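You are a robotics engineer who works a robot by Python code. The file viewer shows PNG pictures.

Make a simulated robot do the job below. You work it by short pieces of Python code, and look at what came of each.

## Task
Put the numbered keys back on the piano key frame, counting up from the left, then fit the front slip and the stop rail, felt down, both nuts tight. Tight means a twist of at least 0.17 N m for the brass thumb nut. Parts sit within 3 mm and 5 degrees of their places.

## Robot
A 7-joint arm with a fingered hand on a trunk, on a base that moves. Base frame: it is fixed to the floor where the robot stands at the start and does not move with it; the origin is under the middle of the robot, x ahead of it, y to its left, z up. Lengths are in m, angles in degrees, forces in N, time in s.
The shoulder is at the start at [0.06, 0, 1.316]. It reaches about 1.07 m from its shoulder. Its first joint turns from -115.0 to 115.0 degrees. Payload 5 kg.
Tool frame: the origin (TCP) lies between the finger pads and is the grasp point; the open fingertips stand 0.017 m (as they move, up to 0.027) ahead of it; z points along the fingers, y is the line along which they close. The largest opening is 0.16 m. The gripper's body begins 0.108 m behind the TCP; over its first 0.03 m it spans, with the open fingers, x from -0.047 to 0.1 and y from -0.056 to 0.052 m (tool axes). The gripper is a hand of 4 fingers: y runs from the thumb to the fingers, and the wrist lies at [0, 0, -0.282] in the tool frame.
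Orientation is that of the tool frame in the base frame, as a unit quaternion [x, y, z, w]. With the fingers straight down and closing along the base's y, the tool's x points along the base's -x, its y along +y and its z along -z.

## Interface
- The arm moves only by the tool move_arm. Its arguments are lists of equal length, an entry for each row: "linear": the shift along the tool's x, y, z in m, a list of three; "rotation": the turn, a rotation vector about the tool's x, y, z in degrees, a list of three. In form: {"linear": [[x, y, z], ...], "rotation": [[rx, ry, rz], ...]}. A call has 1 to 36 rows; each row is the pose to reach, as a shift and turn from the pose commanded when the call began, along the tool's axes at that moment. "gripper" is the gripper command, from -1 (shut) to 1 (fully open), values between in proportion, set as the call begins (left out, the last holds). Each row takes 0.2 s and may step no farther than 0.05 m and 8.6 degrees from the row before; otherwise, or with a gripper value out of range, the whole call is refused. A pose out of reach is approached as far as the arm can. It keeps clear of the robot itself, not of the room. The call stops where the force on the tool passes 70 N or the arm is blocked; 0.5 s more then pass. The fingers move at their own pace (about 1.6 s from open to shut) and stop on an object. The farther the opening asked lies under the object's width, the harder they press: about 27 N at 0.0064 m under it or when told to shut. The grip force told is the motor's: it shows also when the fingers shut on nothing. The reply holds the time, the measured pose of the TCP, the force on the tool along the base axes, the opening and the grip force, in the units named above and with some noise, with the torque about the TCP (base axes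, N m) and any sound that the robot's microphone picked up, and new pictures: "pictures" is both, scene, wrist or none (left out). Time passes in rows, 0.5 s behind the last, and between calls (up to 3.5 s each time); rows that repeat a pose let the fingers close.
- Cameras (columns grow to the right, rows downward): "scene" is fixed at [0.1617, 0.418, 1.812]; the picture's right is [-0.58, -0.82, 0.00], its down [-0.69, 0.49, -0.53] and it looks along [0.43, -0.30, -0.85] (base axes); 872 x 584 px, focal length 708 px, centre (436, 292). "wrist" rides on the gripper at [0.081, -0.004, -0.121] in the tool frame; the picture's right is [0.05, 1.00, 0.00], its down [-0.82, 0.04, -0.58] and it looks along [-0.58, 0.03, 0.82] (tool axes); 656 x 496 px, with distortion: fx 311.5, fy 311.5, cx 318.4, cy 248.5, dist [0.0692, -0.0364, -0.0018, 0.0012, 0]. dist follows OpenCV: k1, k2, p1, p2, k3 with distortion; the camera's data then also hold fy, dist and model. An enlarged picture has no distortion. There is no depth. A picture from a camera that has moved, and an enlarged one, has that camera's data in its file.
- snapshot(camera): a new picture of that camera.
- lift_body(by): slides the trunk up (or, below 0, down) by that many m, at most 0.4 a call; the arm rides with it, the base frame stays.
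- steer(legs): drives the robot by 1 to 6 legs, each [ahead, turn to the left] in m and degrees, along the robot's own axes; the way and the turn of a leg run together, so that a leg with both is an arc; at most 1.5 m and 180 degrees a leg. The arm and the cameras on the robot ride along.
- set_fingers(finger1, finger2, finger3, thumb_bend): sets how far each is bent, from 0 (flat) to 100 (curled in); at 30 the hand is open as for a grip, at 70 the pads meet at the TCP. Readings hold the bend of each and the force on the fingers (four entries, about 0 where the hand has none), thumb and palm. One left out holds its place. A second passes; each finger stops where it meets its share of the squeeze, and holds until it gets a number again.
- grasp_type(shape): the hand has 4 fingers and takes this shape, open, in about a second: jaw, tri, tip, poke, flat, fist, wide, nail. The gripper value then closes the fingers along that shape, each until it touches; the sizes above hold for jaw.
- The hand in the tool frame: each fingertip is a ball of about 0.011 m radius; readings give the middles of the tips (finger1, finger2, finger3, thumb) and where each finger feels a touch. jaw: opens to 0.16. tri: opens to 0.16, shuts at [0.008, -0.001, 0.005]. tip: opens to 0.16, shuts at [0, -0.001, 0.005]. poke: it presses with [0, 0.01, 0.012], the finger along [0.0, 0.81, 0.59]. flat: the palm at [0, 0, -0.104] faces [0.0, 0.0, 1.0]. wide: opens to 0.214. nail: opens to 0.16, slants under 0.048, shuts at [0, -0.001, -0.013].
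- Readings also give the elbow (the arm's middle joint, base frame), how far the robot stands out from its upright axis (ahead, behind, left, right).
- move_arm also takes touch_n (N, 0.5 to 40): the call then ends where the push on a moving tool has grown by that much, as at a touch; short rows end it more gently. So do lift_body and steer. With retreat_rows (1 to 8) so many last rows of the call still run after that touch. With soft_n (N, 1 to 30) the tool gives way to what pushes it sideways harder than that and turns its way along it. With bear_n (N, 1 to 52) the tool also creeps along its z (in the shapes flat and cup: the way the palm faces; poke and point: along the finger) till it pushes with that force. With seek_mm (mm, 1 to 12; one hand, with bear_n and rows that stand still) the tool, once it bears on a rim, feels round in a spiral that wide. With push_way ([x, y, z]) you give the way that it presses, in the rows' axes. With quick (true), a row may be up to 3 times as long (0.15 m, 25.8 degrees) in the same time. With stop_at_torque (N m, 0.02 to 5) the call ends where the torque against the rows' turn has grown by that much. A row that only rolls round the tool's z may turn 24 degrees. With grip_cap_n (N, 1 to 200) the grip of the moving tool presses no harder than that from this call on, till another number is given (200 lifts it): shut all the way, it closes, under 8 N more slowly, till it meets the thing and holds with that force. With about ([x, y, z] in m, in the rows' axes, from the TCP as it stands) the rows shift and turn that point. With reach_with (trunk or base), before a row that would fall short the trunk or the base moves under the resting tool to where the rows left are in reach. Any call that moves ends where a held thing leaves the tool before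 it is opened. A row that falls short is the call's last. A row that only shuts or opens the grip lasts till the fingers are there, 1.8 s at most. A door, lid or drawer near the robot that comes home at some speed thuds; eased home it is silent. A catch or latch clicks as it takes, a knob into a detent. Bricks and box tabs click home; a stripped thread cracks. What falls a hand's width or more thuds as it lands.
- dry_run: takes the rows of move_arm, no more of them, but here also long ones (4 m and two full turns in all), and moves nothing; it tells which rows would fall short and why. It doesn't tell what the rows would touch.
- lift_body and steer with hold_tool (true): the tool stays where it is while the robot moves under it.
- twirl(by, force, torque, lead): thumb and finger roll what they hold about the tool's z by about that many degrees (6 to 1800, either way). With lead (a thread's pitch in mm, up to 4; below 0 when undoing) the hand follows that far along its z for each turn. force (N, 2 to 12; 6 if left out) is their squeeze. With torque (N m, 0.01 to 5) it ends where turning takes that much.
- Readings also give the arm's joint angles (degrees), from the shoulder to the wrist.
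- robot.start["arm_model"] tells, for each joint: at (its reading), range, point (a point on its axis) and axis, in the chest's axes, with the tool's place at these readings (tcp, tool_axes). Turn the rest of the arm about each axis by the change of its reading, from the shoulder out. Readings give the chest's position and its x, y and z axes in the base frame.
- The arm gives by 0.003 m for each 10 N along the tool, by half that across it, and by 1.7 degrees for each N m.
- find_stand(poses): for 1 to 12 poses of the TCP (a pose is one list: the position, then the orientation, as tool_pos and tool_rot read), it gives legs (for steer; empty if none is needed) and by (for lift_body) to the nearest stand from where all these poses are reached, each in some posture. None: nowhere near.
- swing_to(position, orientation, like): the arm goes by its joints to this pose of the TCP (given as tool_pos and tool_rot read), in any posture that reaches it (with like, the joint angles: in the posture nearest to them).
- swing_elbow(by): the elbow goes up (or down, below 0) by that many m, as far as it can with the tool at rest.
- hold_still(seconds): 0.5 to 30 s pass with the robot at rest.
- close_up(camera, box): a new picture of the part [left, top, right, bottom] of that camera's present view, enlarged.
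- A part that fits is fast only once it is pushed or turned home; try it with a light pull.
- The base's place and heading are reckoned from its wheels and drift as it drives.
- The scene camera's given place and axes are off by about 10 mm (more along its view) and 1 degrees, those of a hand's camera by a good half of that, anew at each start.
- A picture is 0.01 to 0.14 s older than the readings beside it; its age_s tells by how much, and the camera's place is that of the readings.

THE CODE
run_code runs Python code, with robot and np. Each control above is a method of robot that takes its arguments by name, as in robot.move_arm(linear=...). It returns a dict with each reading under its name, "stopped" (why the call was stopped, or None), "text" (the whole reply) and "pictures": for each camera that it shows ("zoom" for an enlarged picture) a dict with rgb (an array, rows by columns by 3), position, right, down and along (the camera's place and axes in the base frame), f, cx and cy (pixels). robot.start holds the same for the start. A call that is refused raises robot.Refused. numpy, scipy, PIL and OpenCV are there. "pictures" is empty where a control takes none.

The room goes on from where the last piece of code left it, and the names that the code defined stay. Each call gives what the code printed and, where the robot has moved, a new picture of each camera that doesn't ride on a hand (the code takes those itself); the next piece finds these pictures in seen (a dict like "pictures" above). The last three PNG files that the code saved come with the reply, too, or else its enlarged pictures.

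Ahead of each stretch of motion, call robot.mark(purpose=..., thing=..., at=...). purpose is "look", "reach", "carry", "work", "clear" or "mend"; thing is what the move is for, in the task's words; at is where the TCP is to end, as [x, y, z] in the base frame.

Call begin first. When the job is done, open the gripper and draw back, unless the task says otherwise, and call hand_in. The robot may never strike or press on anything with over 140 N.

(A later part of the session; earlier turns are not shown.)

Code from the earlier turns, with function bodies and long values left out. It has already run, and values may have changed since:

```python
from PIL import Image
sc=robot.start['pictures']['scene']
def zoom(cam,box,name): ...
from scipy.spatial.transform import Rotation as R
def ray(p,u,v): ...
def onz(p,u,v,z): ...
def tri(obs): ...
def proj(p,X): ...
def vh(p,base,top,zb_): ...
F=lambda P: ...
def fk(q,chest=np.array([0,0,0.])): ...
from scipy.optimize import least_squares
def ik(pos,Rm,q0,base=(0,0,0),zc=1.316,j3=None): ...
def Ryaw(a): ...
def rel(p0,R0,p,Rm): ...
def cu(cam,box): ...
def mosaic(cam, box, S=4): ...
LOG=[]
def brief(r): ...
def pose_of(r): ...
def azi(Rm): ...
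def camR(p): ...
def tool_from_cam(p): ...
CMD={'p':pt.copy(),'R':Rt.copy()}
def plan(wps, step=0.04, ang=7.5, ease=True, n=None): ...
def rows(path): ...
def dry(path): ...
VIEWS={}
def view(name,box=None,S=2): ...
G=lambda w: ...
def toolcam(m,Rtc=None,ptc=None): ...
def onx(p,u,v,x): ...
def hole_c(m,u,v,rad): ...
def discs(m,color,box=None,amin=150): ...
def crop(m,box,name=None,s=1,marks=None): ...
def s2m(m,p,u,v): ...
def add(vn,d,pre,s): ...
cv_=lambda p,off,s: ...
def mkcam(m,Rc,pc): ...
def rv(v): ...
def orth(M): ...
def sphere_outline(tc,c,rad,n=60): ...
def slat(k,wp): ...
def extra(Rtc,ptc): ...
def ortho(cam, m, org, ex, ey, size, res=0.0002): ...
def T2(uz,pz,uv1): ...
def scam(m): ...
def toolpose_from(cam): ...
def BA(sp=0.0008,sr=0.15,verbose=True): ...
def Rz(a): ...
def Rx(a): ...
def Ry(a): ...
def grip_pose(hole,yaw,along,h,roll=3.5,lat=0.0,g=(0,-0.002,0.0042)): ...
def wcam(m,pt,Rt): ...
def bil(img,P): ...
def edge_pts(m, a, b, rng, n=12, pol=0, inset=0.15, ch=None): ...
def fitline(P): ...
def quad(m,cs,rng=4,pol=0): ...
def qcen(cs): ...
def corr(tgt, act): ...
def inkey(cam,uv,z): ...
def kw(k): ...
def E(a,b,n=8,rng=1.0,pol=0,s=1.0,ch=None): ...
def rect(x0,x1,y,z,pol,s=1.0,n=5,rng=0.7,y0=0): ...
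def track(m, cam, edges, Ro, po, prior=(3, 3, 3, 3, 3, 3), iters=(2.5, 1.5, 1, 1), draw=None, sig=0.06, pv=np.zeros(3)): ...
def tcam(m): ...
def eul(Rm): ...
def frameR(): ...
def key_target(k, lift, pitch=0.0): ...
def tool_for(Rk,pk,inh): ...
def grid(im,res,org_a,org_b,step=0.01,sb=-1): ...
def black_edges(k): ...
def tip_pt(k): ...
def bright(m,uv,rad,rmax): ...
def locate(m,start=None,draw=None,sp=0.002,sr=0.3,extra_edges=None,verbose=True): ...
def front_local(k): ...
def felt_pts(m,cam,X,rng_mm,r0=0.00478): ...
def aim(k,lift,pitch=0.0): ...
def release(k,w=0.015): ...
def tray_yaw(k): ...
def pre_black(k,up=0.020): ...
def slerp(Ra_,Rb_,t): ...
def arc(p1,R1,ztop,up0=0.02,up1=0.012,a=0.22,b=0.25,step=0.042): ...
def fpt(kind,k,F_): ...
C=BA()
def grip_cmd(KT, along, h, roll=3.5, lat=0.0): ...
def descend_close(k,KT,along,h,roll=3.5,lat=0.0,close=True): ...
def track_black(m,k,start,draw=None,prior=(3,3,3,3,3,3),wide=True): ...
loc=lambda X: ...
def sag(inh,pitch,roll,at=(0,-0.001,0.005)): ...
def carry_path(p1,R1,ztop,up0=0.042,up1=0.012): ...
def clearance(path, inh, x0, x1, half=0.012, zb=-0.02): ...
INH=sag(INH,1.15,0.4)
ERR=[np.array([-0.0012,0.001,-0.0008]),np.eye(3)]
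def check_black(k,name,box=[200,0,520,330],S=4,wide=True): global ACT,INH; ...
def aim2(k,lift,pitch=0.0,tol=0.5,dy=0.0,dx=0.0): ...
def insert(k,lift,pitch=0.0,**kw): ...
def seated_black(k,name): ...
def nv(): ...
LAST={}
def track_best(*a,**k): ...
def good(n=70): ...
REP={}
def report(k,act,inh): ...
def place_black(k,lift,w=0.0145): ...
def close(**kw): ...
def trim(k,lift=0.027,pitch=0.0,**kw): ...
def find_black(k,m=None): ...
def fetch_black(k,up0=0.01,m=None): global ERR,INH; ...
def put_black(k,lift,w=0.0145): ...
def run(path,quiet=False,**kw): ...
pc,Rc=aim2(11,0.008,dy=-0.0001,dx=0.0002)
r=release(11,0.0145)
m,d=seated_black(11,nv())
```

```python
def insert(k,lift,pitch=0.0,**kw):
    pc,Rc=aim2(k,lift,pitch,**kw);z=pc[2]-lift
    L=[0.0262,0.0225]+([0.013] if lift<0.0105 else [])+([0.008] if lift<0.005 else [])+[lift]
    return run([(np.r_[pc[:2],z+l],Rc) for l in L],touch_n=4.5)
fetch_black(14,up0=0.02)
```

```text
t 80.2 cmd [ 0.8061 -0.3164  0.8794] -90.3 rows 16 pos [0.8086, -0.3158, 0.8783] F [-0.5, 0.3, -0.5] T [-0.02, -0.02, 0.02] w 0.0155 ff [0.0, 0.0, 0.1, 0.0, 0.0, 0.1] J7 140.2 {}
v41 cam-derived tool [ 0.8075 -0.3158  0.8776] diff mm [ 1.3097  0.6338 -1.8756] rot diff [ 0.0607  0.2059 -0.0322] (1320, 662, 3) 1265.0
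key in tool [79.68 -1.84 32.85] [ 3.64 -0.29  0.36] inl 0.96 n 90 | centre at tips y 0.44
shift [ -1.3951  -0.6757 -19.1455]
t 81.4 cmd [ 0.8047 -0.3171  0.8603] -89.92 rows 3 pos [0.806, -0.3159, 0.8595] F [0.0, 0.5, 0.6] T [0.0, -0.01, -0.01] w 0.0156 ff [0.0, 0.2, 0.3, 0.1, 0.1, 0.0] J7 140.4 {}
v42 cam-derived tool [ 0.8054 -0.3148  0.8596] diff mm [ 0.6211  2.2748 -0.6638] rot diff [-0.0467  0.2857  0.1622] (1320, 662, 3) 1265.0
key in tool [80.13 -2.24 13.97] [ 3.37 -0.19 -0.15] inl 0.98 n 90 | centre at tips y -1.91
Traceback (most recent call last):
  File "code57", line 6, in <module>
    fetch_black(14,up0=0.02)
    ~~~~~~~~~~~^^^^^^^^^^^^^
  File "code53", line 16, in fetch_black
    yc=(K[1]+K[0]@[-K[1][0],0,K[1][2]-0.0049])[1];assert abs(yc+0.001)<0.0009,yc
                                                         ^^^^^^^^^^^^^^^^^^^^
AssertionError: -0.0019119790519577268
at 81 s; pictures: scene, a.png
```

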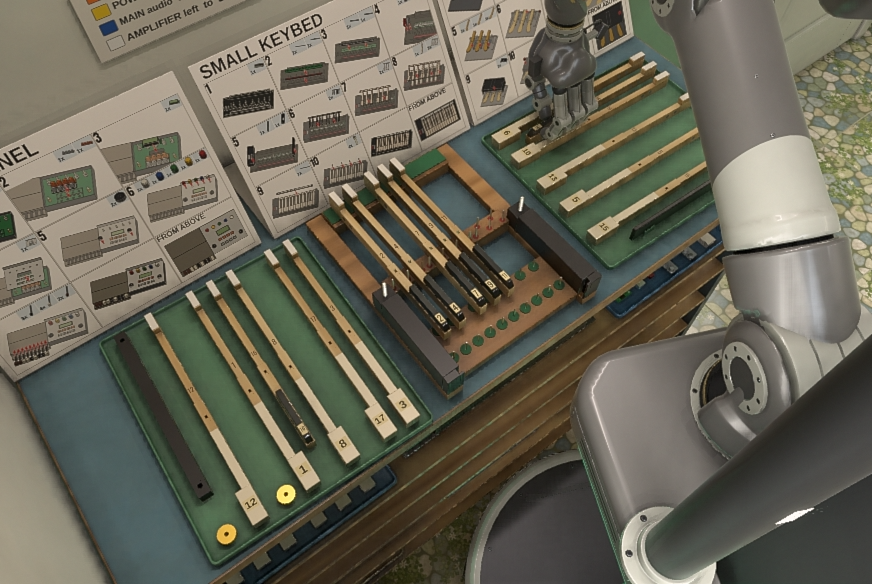

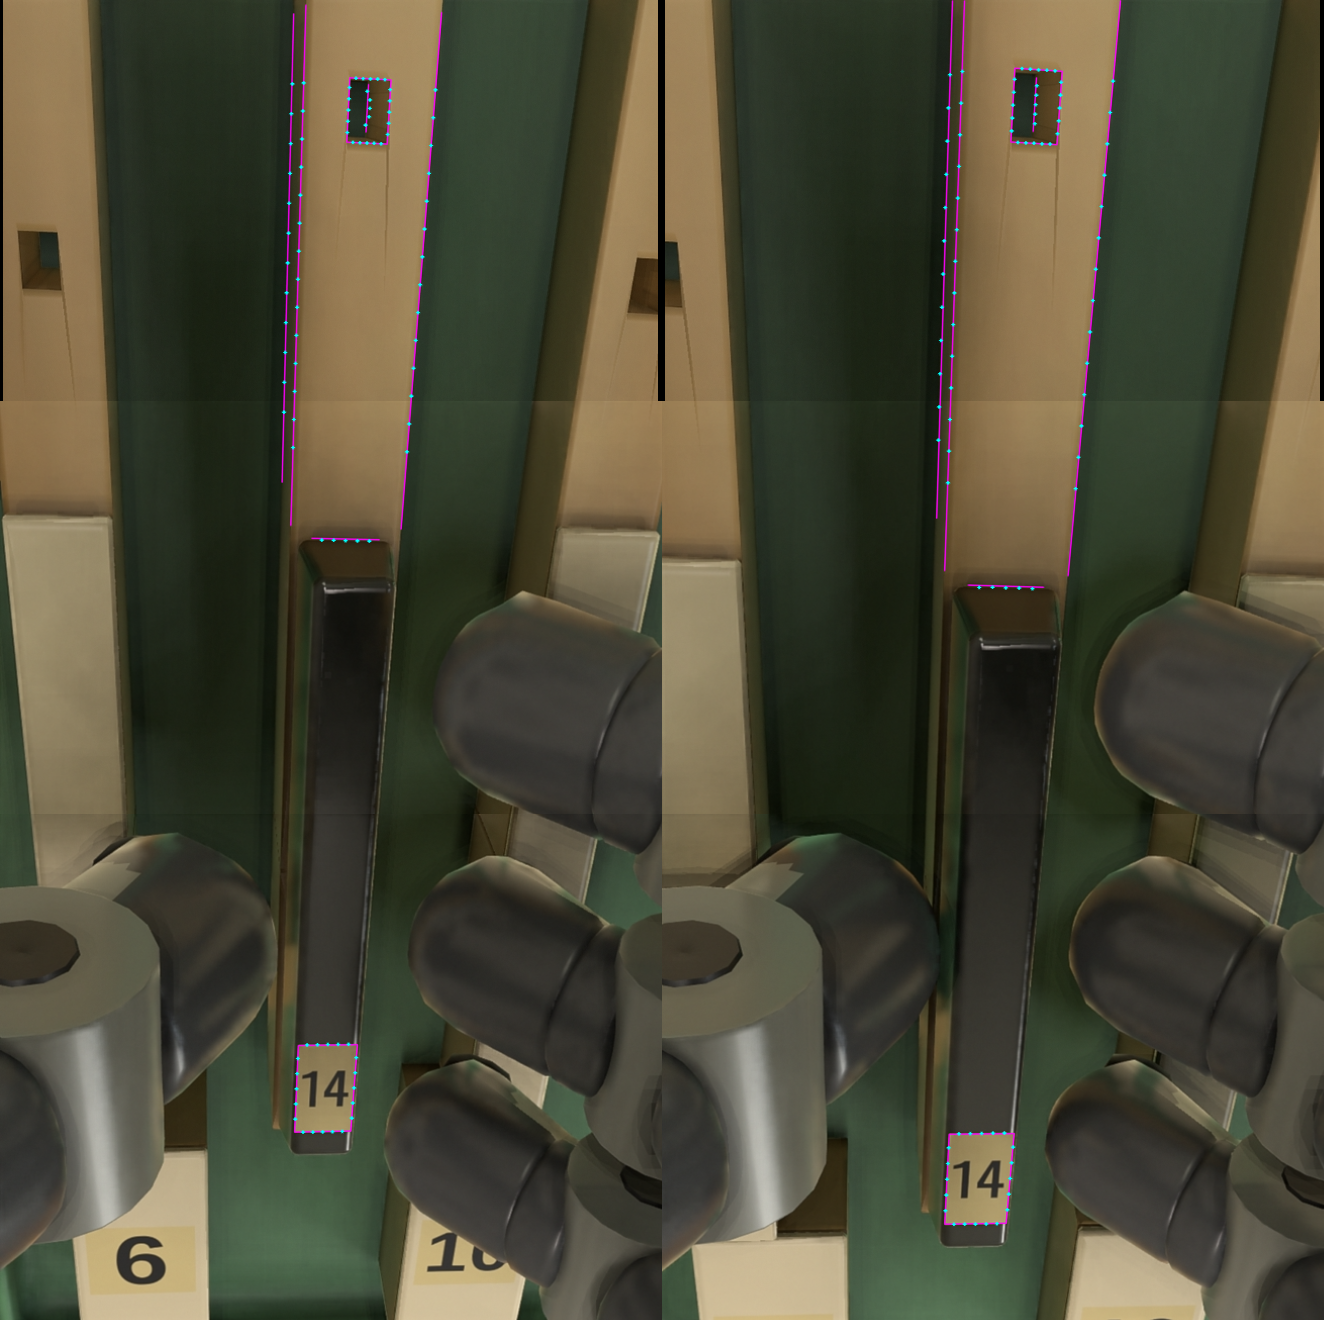

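```python
def take_black(k,K):
    global INH,ERR
    r=close()
    m=view(nv(),[240,0,400,330],S=4);K=track_black(m,k,K);good(65)
    INH=sag(K,0.75,0.3);ERR=[np.array([-0.0004,0.0013,-0.0008]),np.eye(3)]
    ph,Rh=aim(k,0.0285)
    path=carry_path(ph,Rh,0.958);assert clearance(path,INH,-0.135,0.185,0.007)>0.008
    robot.mark(purpose='carry',thing='key %d'%k,at=[float(x) for x in ph-[0,0,0.025]])
    run(path)
    m,d=check_black(k,nv());Image.fromarray(d).save('b.png')
def fetch_black(k,up0=0.01):
    p1,R1=pre_black(k);p1=p1-([0,0.003,-0.001] if p1[1]>0 else [0,0.0,0])
    robot.mark(purpose='reach',thing='key %d'%k,at=[float(x) for x in p1-[0,0,0.02]])
    run(arc(p1,R1,0.945,up0=up0))
    m,d0,K=find_black(k);Image.fromarray(d0).save('a.png');good()
    K,r=descend_close(k,K,-0.079,0.0123-0.0035);assert r['stopped'] is None
    m=view(nv(),[240,0,400,330],S=4);d1=m['rgb'].copy();K=track_black(m,k,K,draw=d1);Image.fromarray(np.hstack([d0,d1])).save('a.png');good()
    yc=(K[1]+K[0]@[-K[1][0],0,K[1][2]-0.0049])[1];assert abs(yc+0.001)<0.0014,yc
    take_black(k,K)
take_black(14,(Ryaw(0)@R.from_euler('xyz',[3.37,-0.19,-0.15],degrees=True).as_matrix(),np.array([0.08013,-0.00224,0.01397])))
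```

```text
t 82.7 cmd [ 0.8047 -0.3171  0.8603] -89.92 rows 2 pos [0.806, -0.3156, 0.859] F [0.6, -0.1, 0.5] T [0.03, 0.04, -0.02] w 0.0068 ff [7.9, 7.5, 7.8, 0.0, 22.9, 0.1] J7 140.4 {'mean force': [-0.12, 0.05, 0.54]}
v43 cam-derived tool [ 0.8061 -0.3157  0.8596] diff mm [ 1.3196  1.4169 -0.639 ] rot diff [0.0561 0.1838 0.0324] (1320, 662, 3) 1265.0
key in tool [80.45 -2.   13.35] [ 5.36 -0.05 -0.15] inl 0.99 n 87 | centre at tips y -1.42
stud gap 12.3 mm, board gap 47 mm
t 86.6 cmd [ 0.6129 -0.0631  0.918 ] 1.8 rows 17 pos [0.6136, -0.0629, 0.9189] F [-2.4, -1.7, 5.4] T [-0.01, -0.31, -0.17] w 0.0056 ff [13.8, 6.4, 5.6, 0.0, 21.0, 0.0] J7 105.6 {}
v44 cam-derived tool [ 0.6118 -0.062   0.9191] diff mm [-1.0175  1.0533  1.0692] rot diff [-0.185  -0.3117 -0.296 ] (1337, 1298, 3) 1282.6
locate: tips 6 felts 3 tip rms 0.16 felt mean,rms -0.16 0.38 d [-0.24 -0.42 -0.34] [-0.69 -0.37  1.07] sd [0.12 0.14 0.04] [0.1 0.1 0.2]
key in tool [80.01 -3.55 19.88] [12.87  3.62 -0.75] inl 0.96 n 80 | centre at tips y -1.24
err [-1.0917  0.9292  0.2651] [-0.2434 -0.4187 -0.3383]
>>> key 14 hole bottom vs pin [-1.61  2.39 24.69] front vs pin [-1.48  4.9  29.36] roll,pitch,yaw [ 6.96  2.43 -1.31]
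at 87 s; pictures: scene, b.png
```

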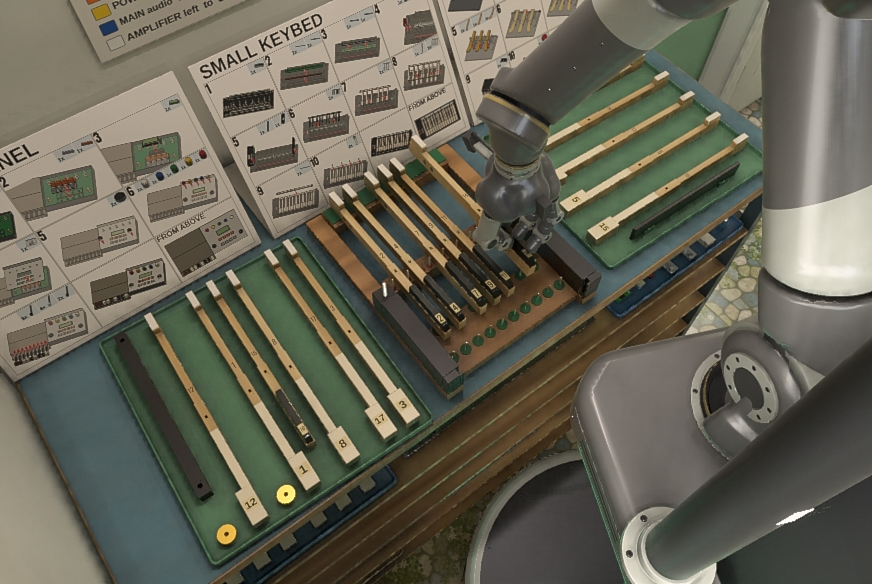

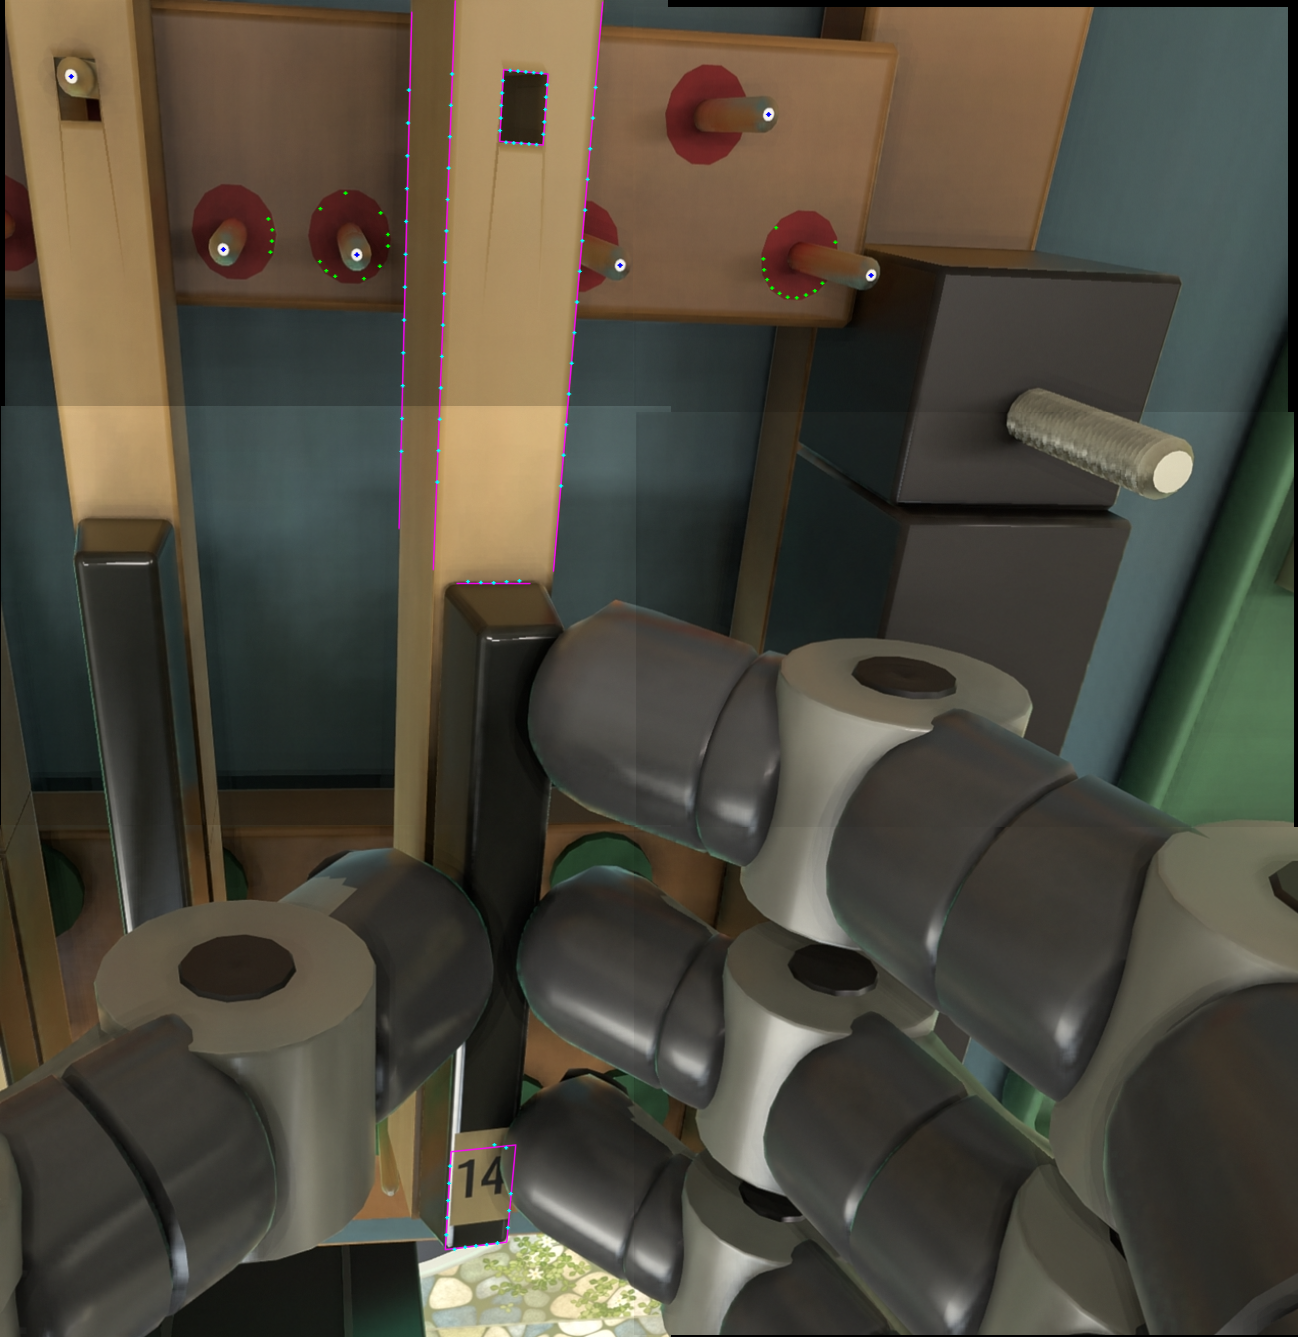

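```python
print(LOG[-1][2]['text'])
m=VIEWS['v44'];d=m['rgb'].copy()
best=None
for dp in (-2.5,-1.5,0,1.5):
    K=track_black(m,14,sag(INH,dp,0,at=INH[1]),wide=False);s=LAST['inl']*LAST['n']
    if best is None or s>best[0]: best=(s,K)
K=track_black(m,14,best[1],draw=d,wide=False);report(14,ACT,K);INH=K
Image.fromarray(d[500:,200:900]).save('a.png')
u=proj(scam(sc),[0.61,-0.062,0.90]);zs=zoom('scene',[int(u[0]-50),int(u[1]-35),int(u[0]+50),int(u[1]+35)],'b.png')
u=proj(scam(sc),[0.80,-0.062,0.88]);zs=zoom('scene',[int(u[0]-60),int(u[1]-40),int(u[0]+60),int(u[1]+40)],'c.png')
```

```text
time_s: 86.6
tool_pos: [0.6136, -0.0629, 0.9189]
tool_rot: [0.999, 0.013, 0.01, 0.051]
contact_force: [-2.4, -1.7, 5.4]
wrist_torque: [-0.01, -0.31, -0.17]
grip_width: 0.0056
gripper_force: 27.4
shape: jaw
bend: [70.0, 70.0, 70.0, 68.0]
finger forces: [13.8, 6.4, 5.6, 0.0, 21.0, 0.0]
fingertips: [[0.03, 0.0093, 0.0054], [0.0004, 0.0101, 0.006], [-0.0303, 0.011, 0.0057], [0.0004, -0.0148, 0.0023]]
touch: [[0.0298, 0.0039, 0.0086], [-0.0005, 0.0032, 0.0076], [-0.0304, 0.0036, 0.0082], [0.0004, -0.0059, 0.0062]]
joint angles: [-9.4, 24.1, 17.1, 128.8, -35.4, 34.4, 105.6]
elbow: [0.388, -0.0864, 1.5236]
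joints allow a turn about the tool's z of: [180.0, -300.0]
trunk travel left (down, up): [-0.796, 0.194]
robot x, y, heading: [0.1428, -0.0255, -22.8]
stands out: [0.538, 0.302, 0.345, 0.345]
chest position: [0.1432, -0.0263, 1.1861]
chest axes: [[0.9237, -0.3831, 0.0003], [0.3831, 0.9237, 0.0], [-0.0003, 0.0001, 1.0]]
key in tool [80.   -3.58 19.03] [12.88  0.86 -0.65] inl 0.96 n 84 | centre at tips y -1.33
key in tool [80.   -3.58 19.03] [12.88  0.86 -0.65] inl 0.96 n 84 | centre at tips y -1.33
key in tool [80.01 -3.55 19.88] [12.87  3.62 -0.75] inl 0.96 n 80 | centre at tips y -1.24
key in tool [80.01 -3.55 20.02] [12.85  4.92 -0.77] inl 0.84 n 82 | centre at tips y -1.25
key in tool [80.   -3.58 19.03] [12.88  0.86 -0.65] inl 0.96 n 84 | centre at tips y -1.33
>>> key 14 hole bottom vs pin [-0.7   2.49 25.52] front vs pin [-0.68  4.27 24.93] roll,pitch,yaw [ 6.98 -0.31 -0.93]
at 87 s; pictures: a.png, b.png, c.png
```

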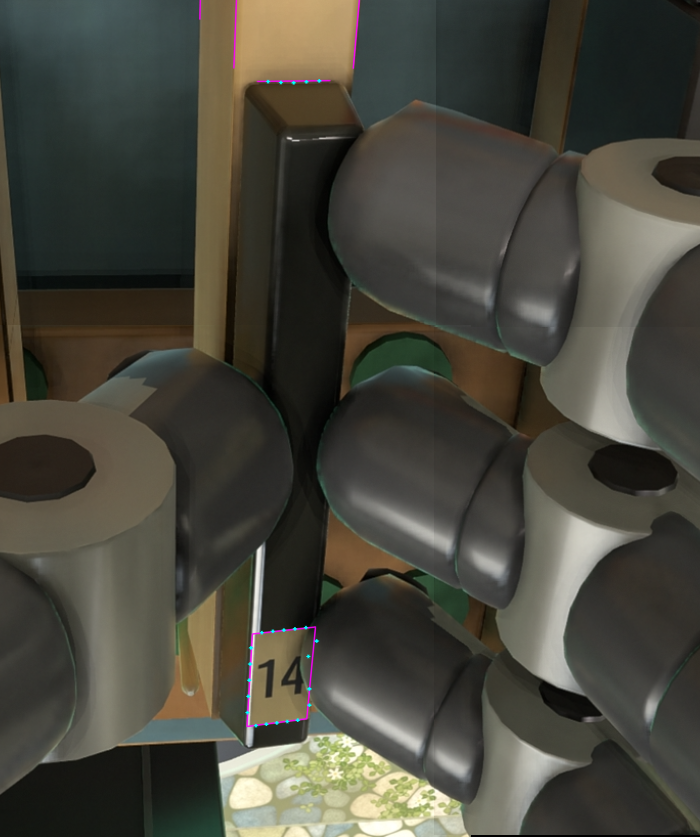

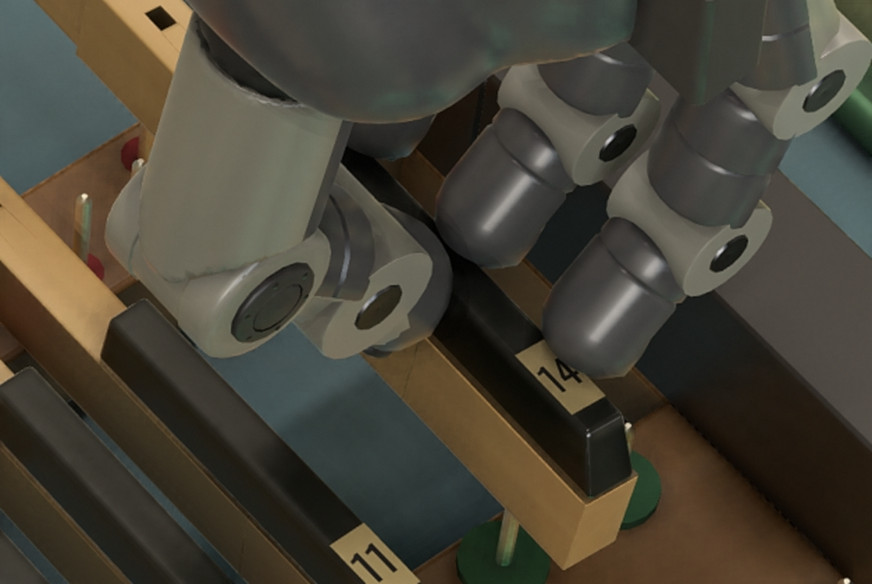

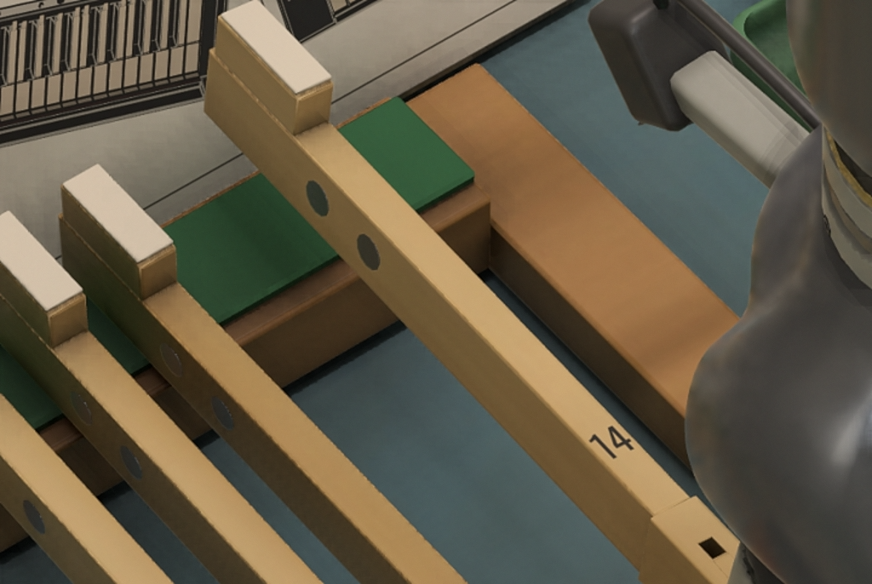

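```python
robot.mark(purpose='mend',thing='key 14',at=[float(x) for x in CMD['p']+[0,0,0.005]])
ERR[:]=[np.array([-0.0005,0.001,-0.0007]),np.eye(3)]
INH=sag(INH,1.0,0)
pc,Rc=aim2(14,0.0295,tol=0.3);p=CMD['p'].copy();R0c=CMD['R'].copy();print((pc-p)*1e3)
r=run([(p+[0,0,0.003],R0c),(p+[0,0,0.0055],R0c)]+[((p+[0,0,0.0055])*(1-t)+pc*t,slerp(R0c,Rc,t)) for t in (0.2,0.5,0.8,1)])
def track_black2(m,k,K0,d):
    best=None
    for dp in (-1.5,0,1.5):
        for dr in (-3,0,3):
            Rb,pb,inf=track(m,tcam(m),black_edges(k),*sag(K0,dp,dr));s=inf['inl']*inf['n']
            if best is None or s>best[0]: best=(s,(Rb,pb))
    return track_black(m,k,best[1],draw=d)
m=view(nv(),[200,0,520,330],S=4);d=m['rgb'].copy();ACT=locate(m,start=(CMD['p']+ERR[0],ERR[1]@CMD['R']),draw=d)
INH=track_black2(m,14,INH,d);ERR[:]=[ACT[0]-CMD['p'],ACT[1]@CMD['R'].T];report(14,ACT,INH);Image.fromarray(d).save('a.png')
```

```text
[0.4227 0.683  6.1262]
STOPPED stopped in row 6: the held thing left the tool; the commanded pose is now the measured one
t 88.0 cmd [ 0.6132 -0.0625  0.9241] 2.37 rows 6 pos [0.6149, -0.062, 0.9234] F [0.3, 0.1, 0.1] T [-0.04, -0.01, -0.02] w 0.0 ff [0.1, 0.0, 0.0, 0.0, 0.0, 0.0] J7 108.8 {'stopped in row 6': 'the held thing left the tool; the commanded pose is now the measured one'}
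v45 cam-derived tool [ 0.6133 -0.0604  0.9216] diff mm [ 0.092   2.0903 -2.4952] rot diff [ 3.042   0.4201 -0.4631] (1337, 1298, 3) 1282.6
locate: tips 5 felts 2 tip rms 0.12 felt mean,rms 0.11 0.23 d [ 2.94  0.33 -0.44] [ 1.1  -0.2  -1.15] sd [0.14 0.16 0.04] [0.12 0.13 0.24]
key in tool [81.02 -4.9  12.42] [ 5.   -1.56  1.07] inl 0.79 n 24 | centre at tips y -2.73
>>> key 14 hole bottom vs pin [ 2.99  1.15 35.62] front vs pin [ 3.13 -1.74 30.89] roll,pitch,yaw [-3.67 -2.46  1.5 ]
at 88 s; pictures: scene, a.png
```

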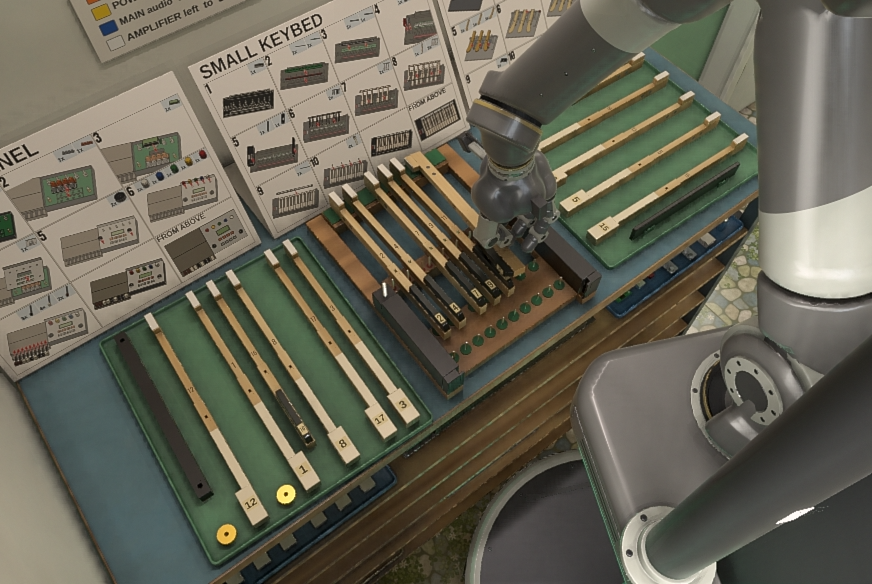

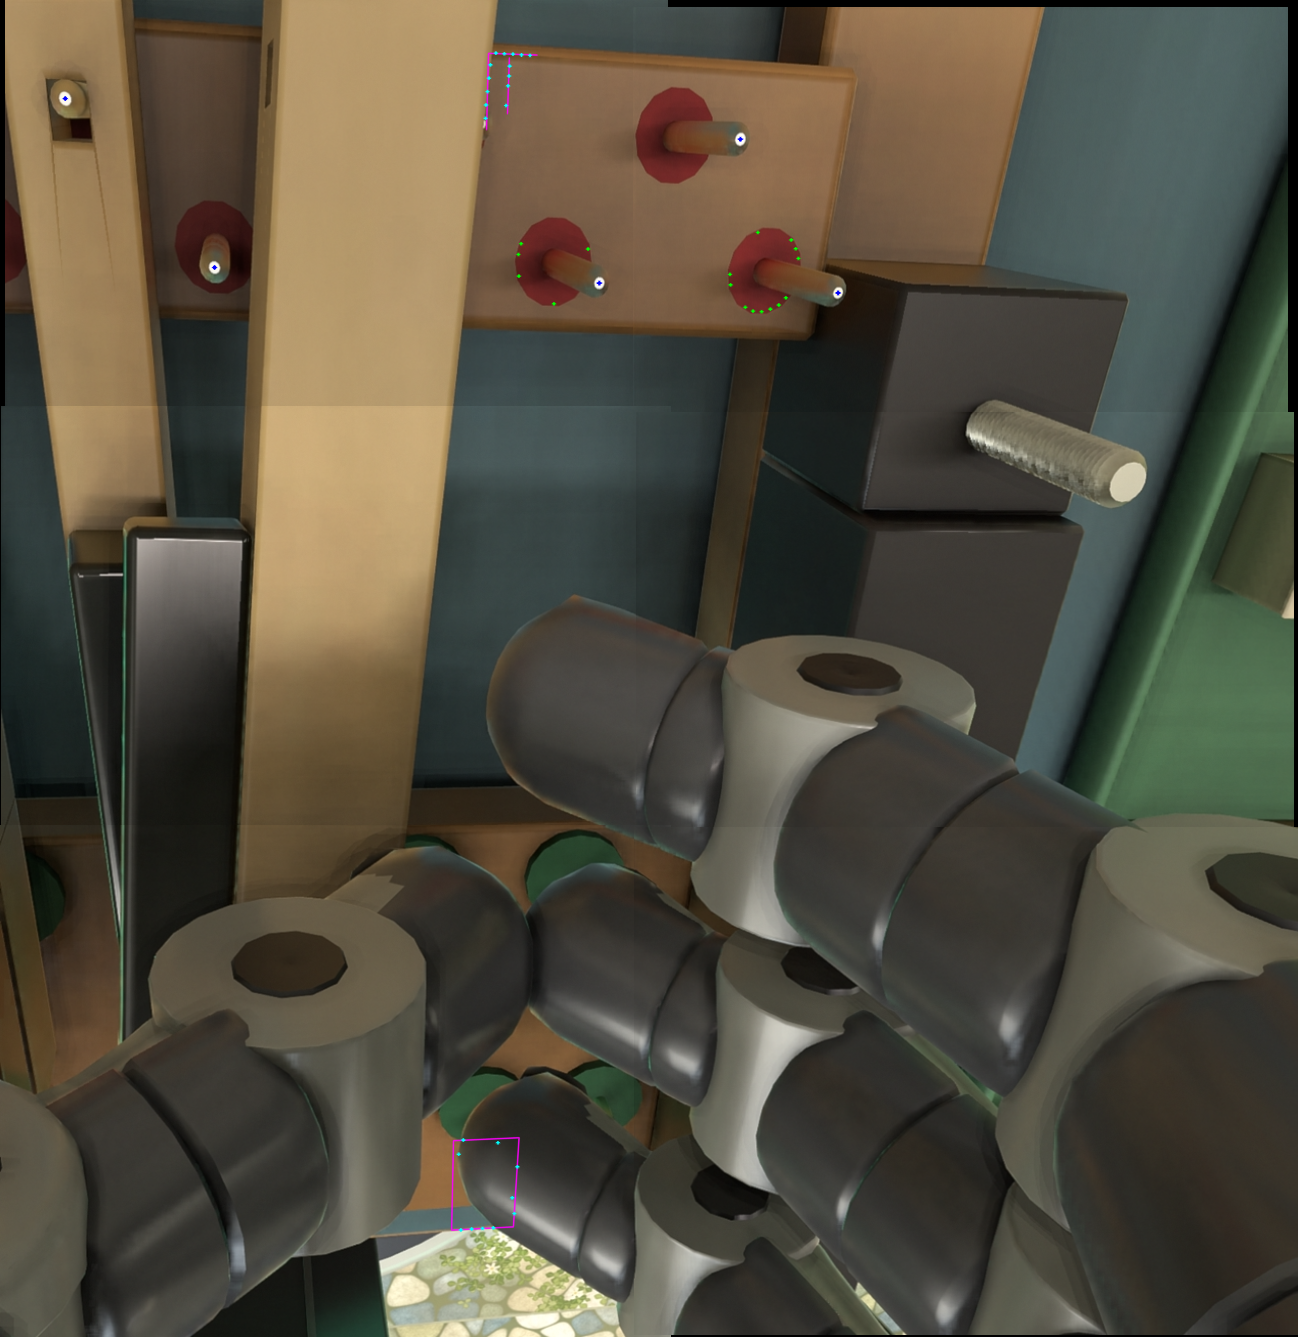

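```python
print(LOG[-1][2]['text'])
ACT=locate(m,start=ACT,sr=1.0)
CMD['p']=ACT[0]-[0,0.001,-0.0006];CMD['R']=ACT[1].copy();ERR[:]=[ACT[0]-CMD['p'],np.eye(3)]
m45=m;A45=ACT;print(eul(ACT[1]))
S45=mosaic('scene',[385,135,560,300],S=6);Image.fromarray(S45['rgb']).save('a.png')
w=robot.snapshot(camera='wrist')['pictures']['wrist'];Image.fromarray(w['rgb']).save('b.png')
```

```text
time_s: 88.0
tool_pos: [0.6149, -0.062, 0.9234]
tool_rot: [0.997, 0.016, 0.011, 0.075]
contact_force: [0.3, 0.1, 0.1]
wrist_torque: [-0.04, -0.01, -0.02]
grip_width: 0.0
gripper_force: 17.5
shape: jaw
bend: [71.0, 70.0, 72.0, 70.0]
finger forces: [0.1, 0.0, 0.0, 0.0, 0.0, 0.0]
fingertips: [[0.0303, 0.0059, 0.0055], [0.0001, 0.0111, 0.0073], [-0.0309, 0.0062, 0.006], [-0.0005, -0.0092, 0.004]]
joint angles: [-13.1, 23.7, 15.1, 128.4, -38.5, 36.2, 108.8]
elbow: [0.3866, -0.0709, 1.5241]
joints allow a turn about the tool's z of: [180.0, -300.0]
trunk travel left (down, up): [-0.796, 0.194]
robot x, y, heading: [0.1428, -0.0255, -22.8]
stands out: [0.536, 0.302, 0.345, 0.345]
chest position: [0.1436, -0.0262, 1.186]
chest axes: [[0.9238, -0.3829, 0.0], [0.3829, 0.9238, -0.0002], [0.0001, 0.0002, 1.0]]
stopped in row 6: the held thing left the tool; the commanded pose is now the measured one
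locate: tips 5 felts 2 tip rms 0.13 felt mean,rms 0.09 0.2 d [-0.02  0.02  0.  ] [0.02 0.01 0.02] sd [0.13 0.18 0.04] [0.14 0.12 0.26]
[171.3277  -1.052    1.8751]
at 88 s; pictures: a.png, b.png
```

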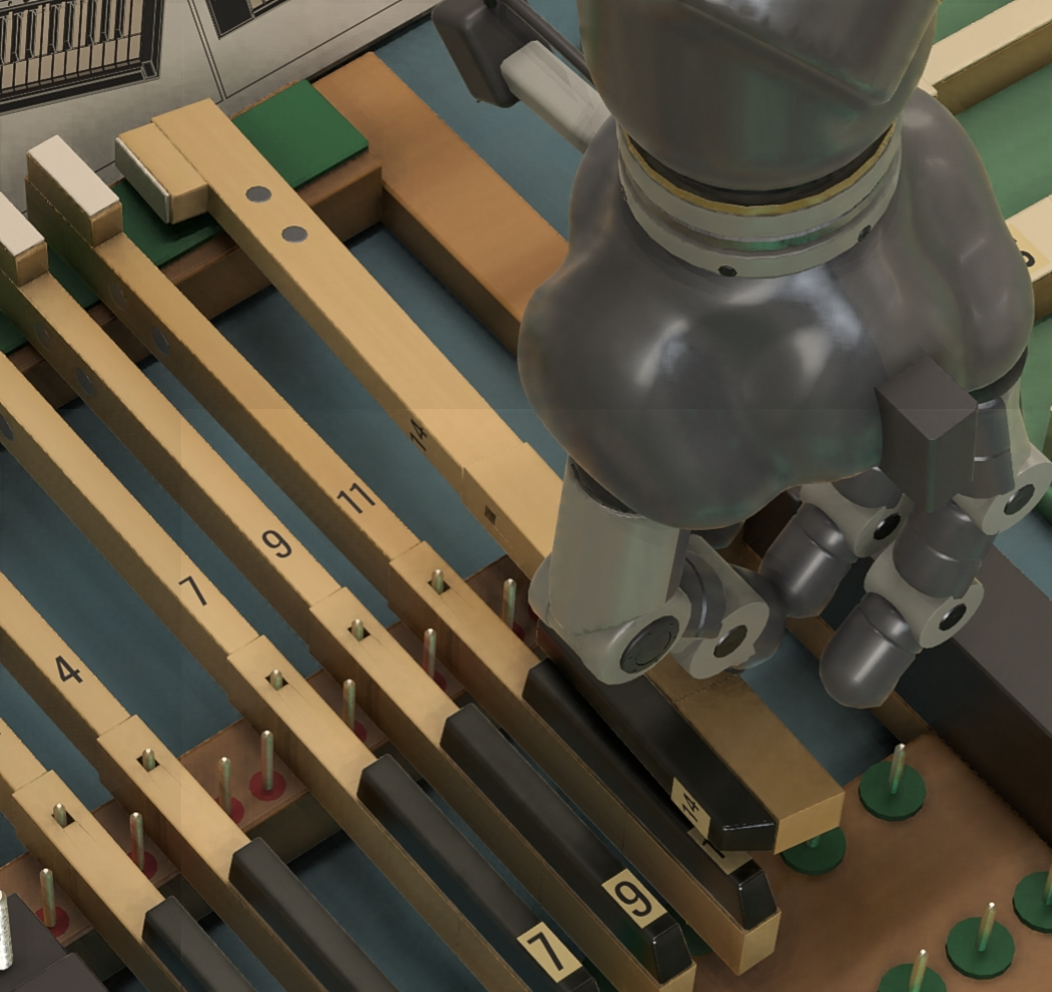

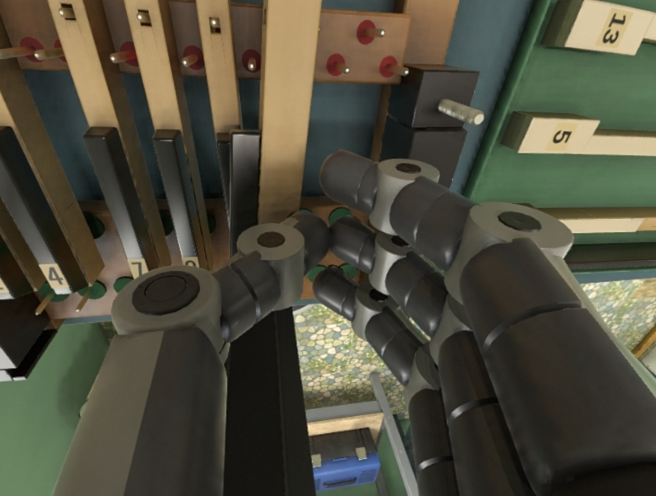

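```python
cs=scam(S45);cw=wcam(m45,*A45)
pts=[(cs,(182,-5.15,-20),(211,100),2),(cs,(182,-5.15,0),(152,118),2),(cs,(152,-5.15,0),(208,184),2),(cs,(14,-6.45,0),(465,468),1.5),(cs,(14,-6.45,-20),(527,443),1.5),(cs,(0,0,0),(490,516),1),
(cs,(-133,-6.45,-20),(842,793),1.5),(cs,(-133,-6.45,0),(778,821),1.5),(cs,(-133,6.45,-20),(839,825),1.5),(cs,(-133,6.45,0),(775,852),1.5),(cs,(-115.07,0,12.23),(690,807),1.5),(cw,(0,0,0),(269,75),2),(cw,(-43,-4.1,12.2),(131,535),5)]
lines=[(cw,(10,-6.45,-20),(-80,-6.45,-20),[(496,10),(462,330),(409,800)],2),(cw,(10,-6.45,0),(-40,-6.45,0),[(282,10),(258,480)],2)]
Ri=frameR()@Ry(7)@Rx(-90);pi0=C['F'][:3]+frameR()@[0.014,-0.046,0.03]
def res(x):
    Rk=Ri@rv(x[:3]);pk=pi0+x[3:];e=[]
    for c,X,uv,s in pts: e+=list((proj(c,pk+Rk@(np.array(X)*1e-3))-uv)/s)
    for c,a,b,U,s in lines:
        ua,ub=proj(c,pk+Rk@(np.array(a)*1e-3)),proj(c,pk+Rk@(np.array(b)*1e-3));dd=(ub-ua)/np.linalg.norm(ub-ua)
        e+=list((np.array(U)-ua)@[-dd[1],dd[0]]/s)
    return e
s=least_squares(res,np.zeros(6),x_scale=1e-3,loss='soft_l1');print(np.round(s.fun,1))
RK=Ri@rv(s.x[:3]);PK=pi0+s.x[3:]
print('hole',loc(PK),'axes in frame\n',frameR().T@RK)
for nm,X in {'front face':(-133,0,-7),'black back':(-42.5,0,9.5),'back end':(182,5.15,-20),'block':(182,5.15,13),'black low':(-43,4.1,12.2),'black low front':(-126,4.1,12.2),'stick low':(0,6.45,-20),'stick low top':(0,6.45,0)}.items(): print(nm,loc(PK+RK@(np.array(X)*1e-3)))
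```

```text
[ 1.4  0.7  1.   2.3 -1.1 -1.6 -1.  -0.8 -0.5 -0.9  0.3 -0.2  1.3 -1.3  0.4 -0.4 -0.7  0.4 -1.3  1.9  3.3  1.7  0.2 -0.1  0.8  0.1  0.  -0.5  0.2
 -0.2 -0.1]
hole [ 16.9 -46.9  30.4] axes in frame
 [[ 0.9864 -0.1152  0.1172]
 [-0.1043  0.1125  0.9882]
 [-0.127  -0.987   0.0989]]
front face [-115.2  -39.9   46.6]
black back [-24.  -33.1  36.7]
back end [193.4 -85.1   0.2]
block [197.3 -52.4   3.5]
black low [-24.6 -29.9  33. ]
black low front [-106.5  -21.2   43.5]
stick low [ 13.8 -65.9  22. ]
stick low top [ 16.1 -46.2  24. ]
at 88 s; pictures: none, as the robot has not moved
```

```python
BF=np.array([-0.144,0,-0.007]);BB=np.array([-0.0315,0,0.011])
def pinch_in_key(psi,sgn=-1,tipz=0.016):
    # tool pose in the key frame; sgn=-1: thumb at the back, finger at the front
    y=(BB-BF)/np.linalg.norm(BB-BF)*sgn
    dn=np.array([0,0,-1.]);dn-=y*(dn@y);dn/=np.linalg.norm(dn)
    z=np.cos(np.radians(psi))*dn+np.sin(np.radians(psi))*np.array([0,1.,0]);x=np.cross(y,z)
    Rm=np.c_[x,y,z];return (BB+BF)/2-Rm@[0,-0.001,tipz],Rm
base=(0.1437,-0.0265,-22.5);qn=np.array(LOG[-1][2]['joint angles'])
for psi in (25,35):
  for sgn in (-1,1):
    pk_,Rk_=pinch_in_key(psi,sgn);Rt,pt_=key_target(14,0.03)
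    for nm,(p,Rm) in {'pick':(PK+RK@pk_,RK@Rk_),'place':(pt_+Rt@pk_,Rt@Rk_)}.items():
        for j3 in (-30,0,20,50):
            q,e=ik(p,Rm,np.array([-20+j3*0.8,28,j3,120,-30-j3*0.7 if nm=='place' else 40,50,150 if sgn<0 else 20.]),base=base,zc=1.186,j3=j3)
            print(psi,sgn,nm,q.round(0),round(e,1))
```

```text
25 -1 pick [-82.  55. -30. 111. -45.  68. 209.] 0.0
25 -1 pick [-57.  49.  -0. 111. -73.  84. 221.] 0.0
25 -1 pick [-40.  51.  20. 111. -90.  97. 223.] 0.0
25 -1 pick [ -16.   66.   50.  111. -125.  131.  214.] 0.0
25 -1 place [-29.  29. -30. 132.  49.  54.  87.] 0.0
25 -1 place [ -2.  25.   0. 132.  39.  42. 101.] 0.0
25 -1 place [ 17.  27.  20. 132.  28.  35. 113.] 0.0
25 -1 place [ 43.  37.  50. 132.  -9.  29. 149.] 0.0
25 1 pick [-82.  55. -30. 111. -45.  68.  28.] 0.0
25 1 pick [-57.  49.  -0. 111. -73.  84.  41.] 0.0
25 1 pick [-40.  52.  20. 111. -90.  98.  43.] 0.0
25 1 pick [ -16.   66.   50.  111. -125.  131.   34.] 0.0
25 1 place [-29.  29. -30. 131.  49.  54. -93.] 0.0
25 1 place [ -2.  25.   0. 131.  39.  42. -79.] 0.0
25 1 place [ 17.  27.  20. 131.  28.  35. -66.] 0.0
25 1 place [ 43.  37.  50. 131. -10.  29. -30.] 0.0
35 -1 pick [-79.  48. -30. 115. -40.  60. 206.] 0.0
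35 -1 pick [-53.  43.  -0. 115. -67.  73. 220.] 0.0
35 -1 pick [-36.  45.  20. 115. -82.  85. 223.] 0.0
35 -1 pick [ -12.   58.   50.  115. -111.  113.  221.] 0.0
35 -1 place [-23.  35. -30. 127.  47.  69.  76.] 0.0
35 -1 place [  4.  31.   0. 127.  38.  54.  90.] 0.0
35 -1 place [ 22.  32.  20. 127.  28.  46. 102.] 0.0
35 -1 place [ 48.  44.  50. 127.  -5.  37. 135.] 0.0
35 1 pick [-79.  48. -30. 114. -40.  61.  26.] 0.0
35 1 pick [-53.  43.  -0. 114. -67.  74.  39.] 0.0
35 1 pick [-36.  45.  20. 114. -82.  85.  43.] 0.0
35 1 pick [ -12.   59.   50.  114. -111.  113.   40.] 0.0
35 1 place [ -23.   35.  -30.  127.   46.   69. -104.] 0.0
35 1 place [  4.  31.   0. 127.  38.  54. -90.] 0.0
35 1 place [ 22.  33.  20. 127.  28.  46. -78.] 0.0
35 1 place [ 48.  44.  50. 127.  -5.  37. -44.] 0.0
at 88 s; pictures: none, as the robot has not moved
```

```python
pk_,Rk_=pinch_in_key(36,1);Ppin,Rpin=PK+RK@pk_,RK@Rk_
robot.mark(purpose='mend',thing='key 14',at=[float(x) for x in Ppin])
Ppre=Ppin-Rpin[:,2]*0.04;print(Ppin,Ppre,Rpin)
p=CMD['p'].copy();R0c=CMD['R'].copy()
Rmid=slerp(R0c,Rpin,0.45)
r=run(plan([(p+[0,0,0.02],R0c),(p+[0,0.03,0.062],Rmid)]))
r=robot.grasp_type(shape='tip');brief(r)
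u=proj(scam(sc),CMD['p']+[0,0,0.03]);zs=zoom('scene',[int(u[0]-110),int(u[1]-85),int(u[0]+110),int(u[1]+65)],'a.png')
w=robot.snapshot(camera='wrist')['pictures']['wrist'];Image.fromarray(w['rgb']).save('b.png')
```

```text
[ 0.6097 -0.0163  0.9076] [0.6102 0.0131 0.9346] [[-0.1363  0.9906 -0.0139]
 [ 0.6705  0.0819 -0.7373]
 [-0.7292 -0.1098 -0.6754]]
t 90.3 cmd [ 0.6138 -0.0327  0.9848] 39.98 rows 9 pos [0.6162, -0.0294, 0.9853] F [0.4, 0.3, 0.5] T [-0.02, -0.01, -0.04] w 0.0 ff [0.1, 0.0, 0.0, 0.1, 0.0, 0.0] J7 69.3 {}
t 91.3 stop None pos [0.6162, -0.0296, 0.9854] rot [0.907, 0.355, -0.146, 0.176] F [0.9, -0.2, -0.4] T [0.0, 0.04, 0.03] w 0.1584 gf 0.0
  J [-22.1, 26.5, 20.2, 116.3, -54.2, 71.8, 69.4] chest [0.1436, -0.0263, 1.186] ff [0.0, 0.0, 0.0, 0.1, 0.0, 0.0] tips [[0.0302, 0.1148, -0.0059], [-0.0003, 0.0865, 0.007], [-0.0297, 0.1149, -0.0069], [0.0001, -0.0824, 0.0075]] {}
at 91 s; pictures: scene, a.png, b.png
```

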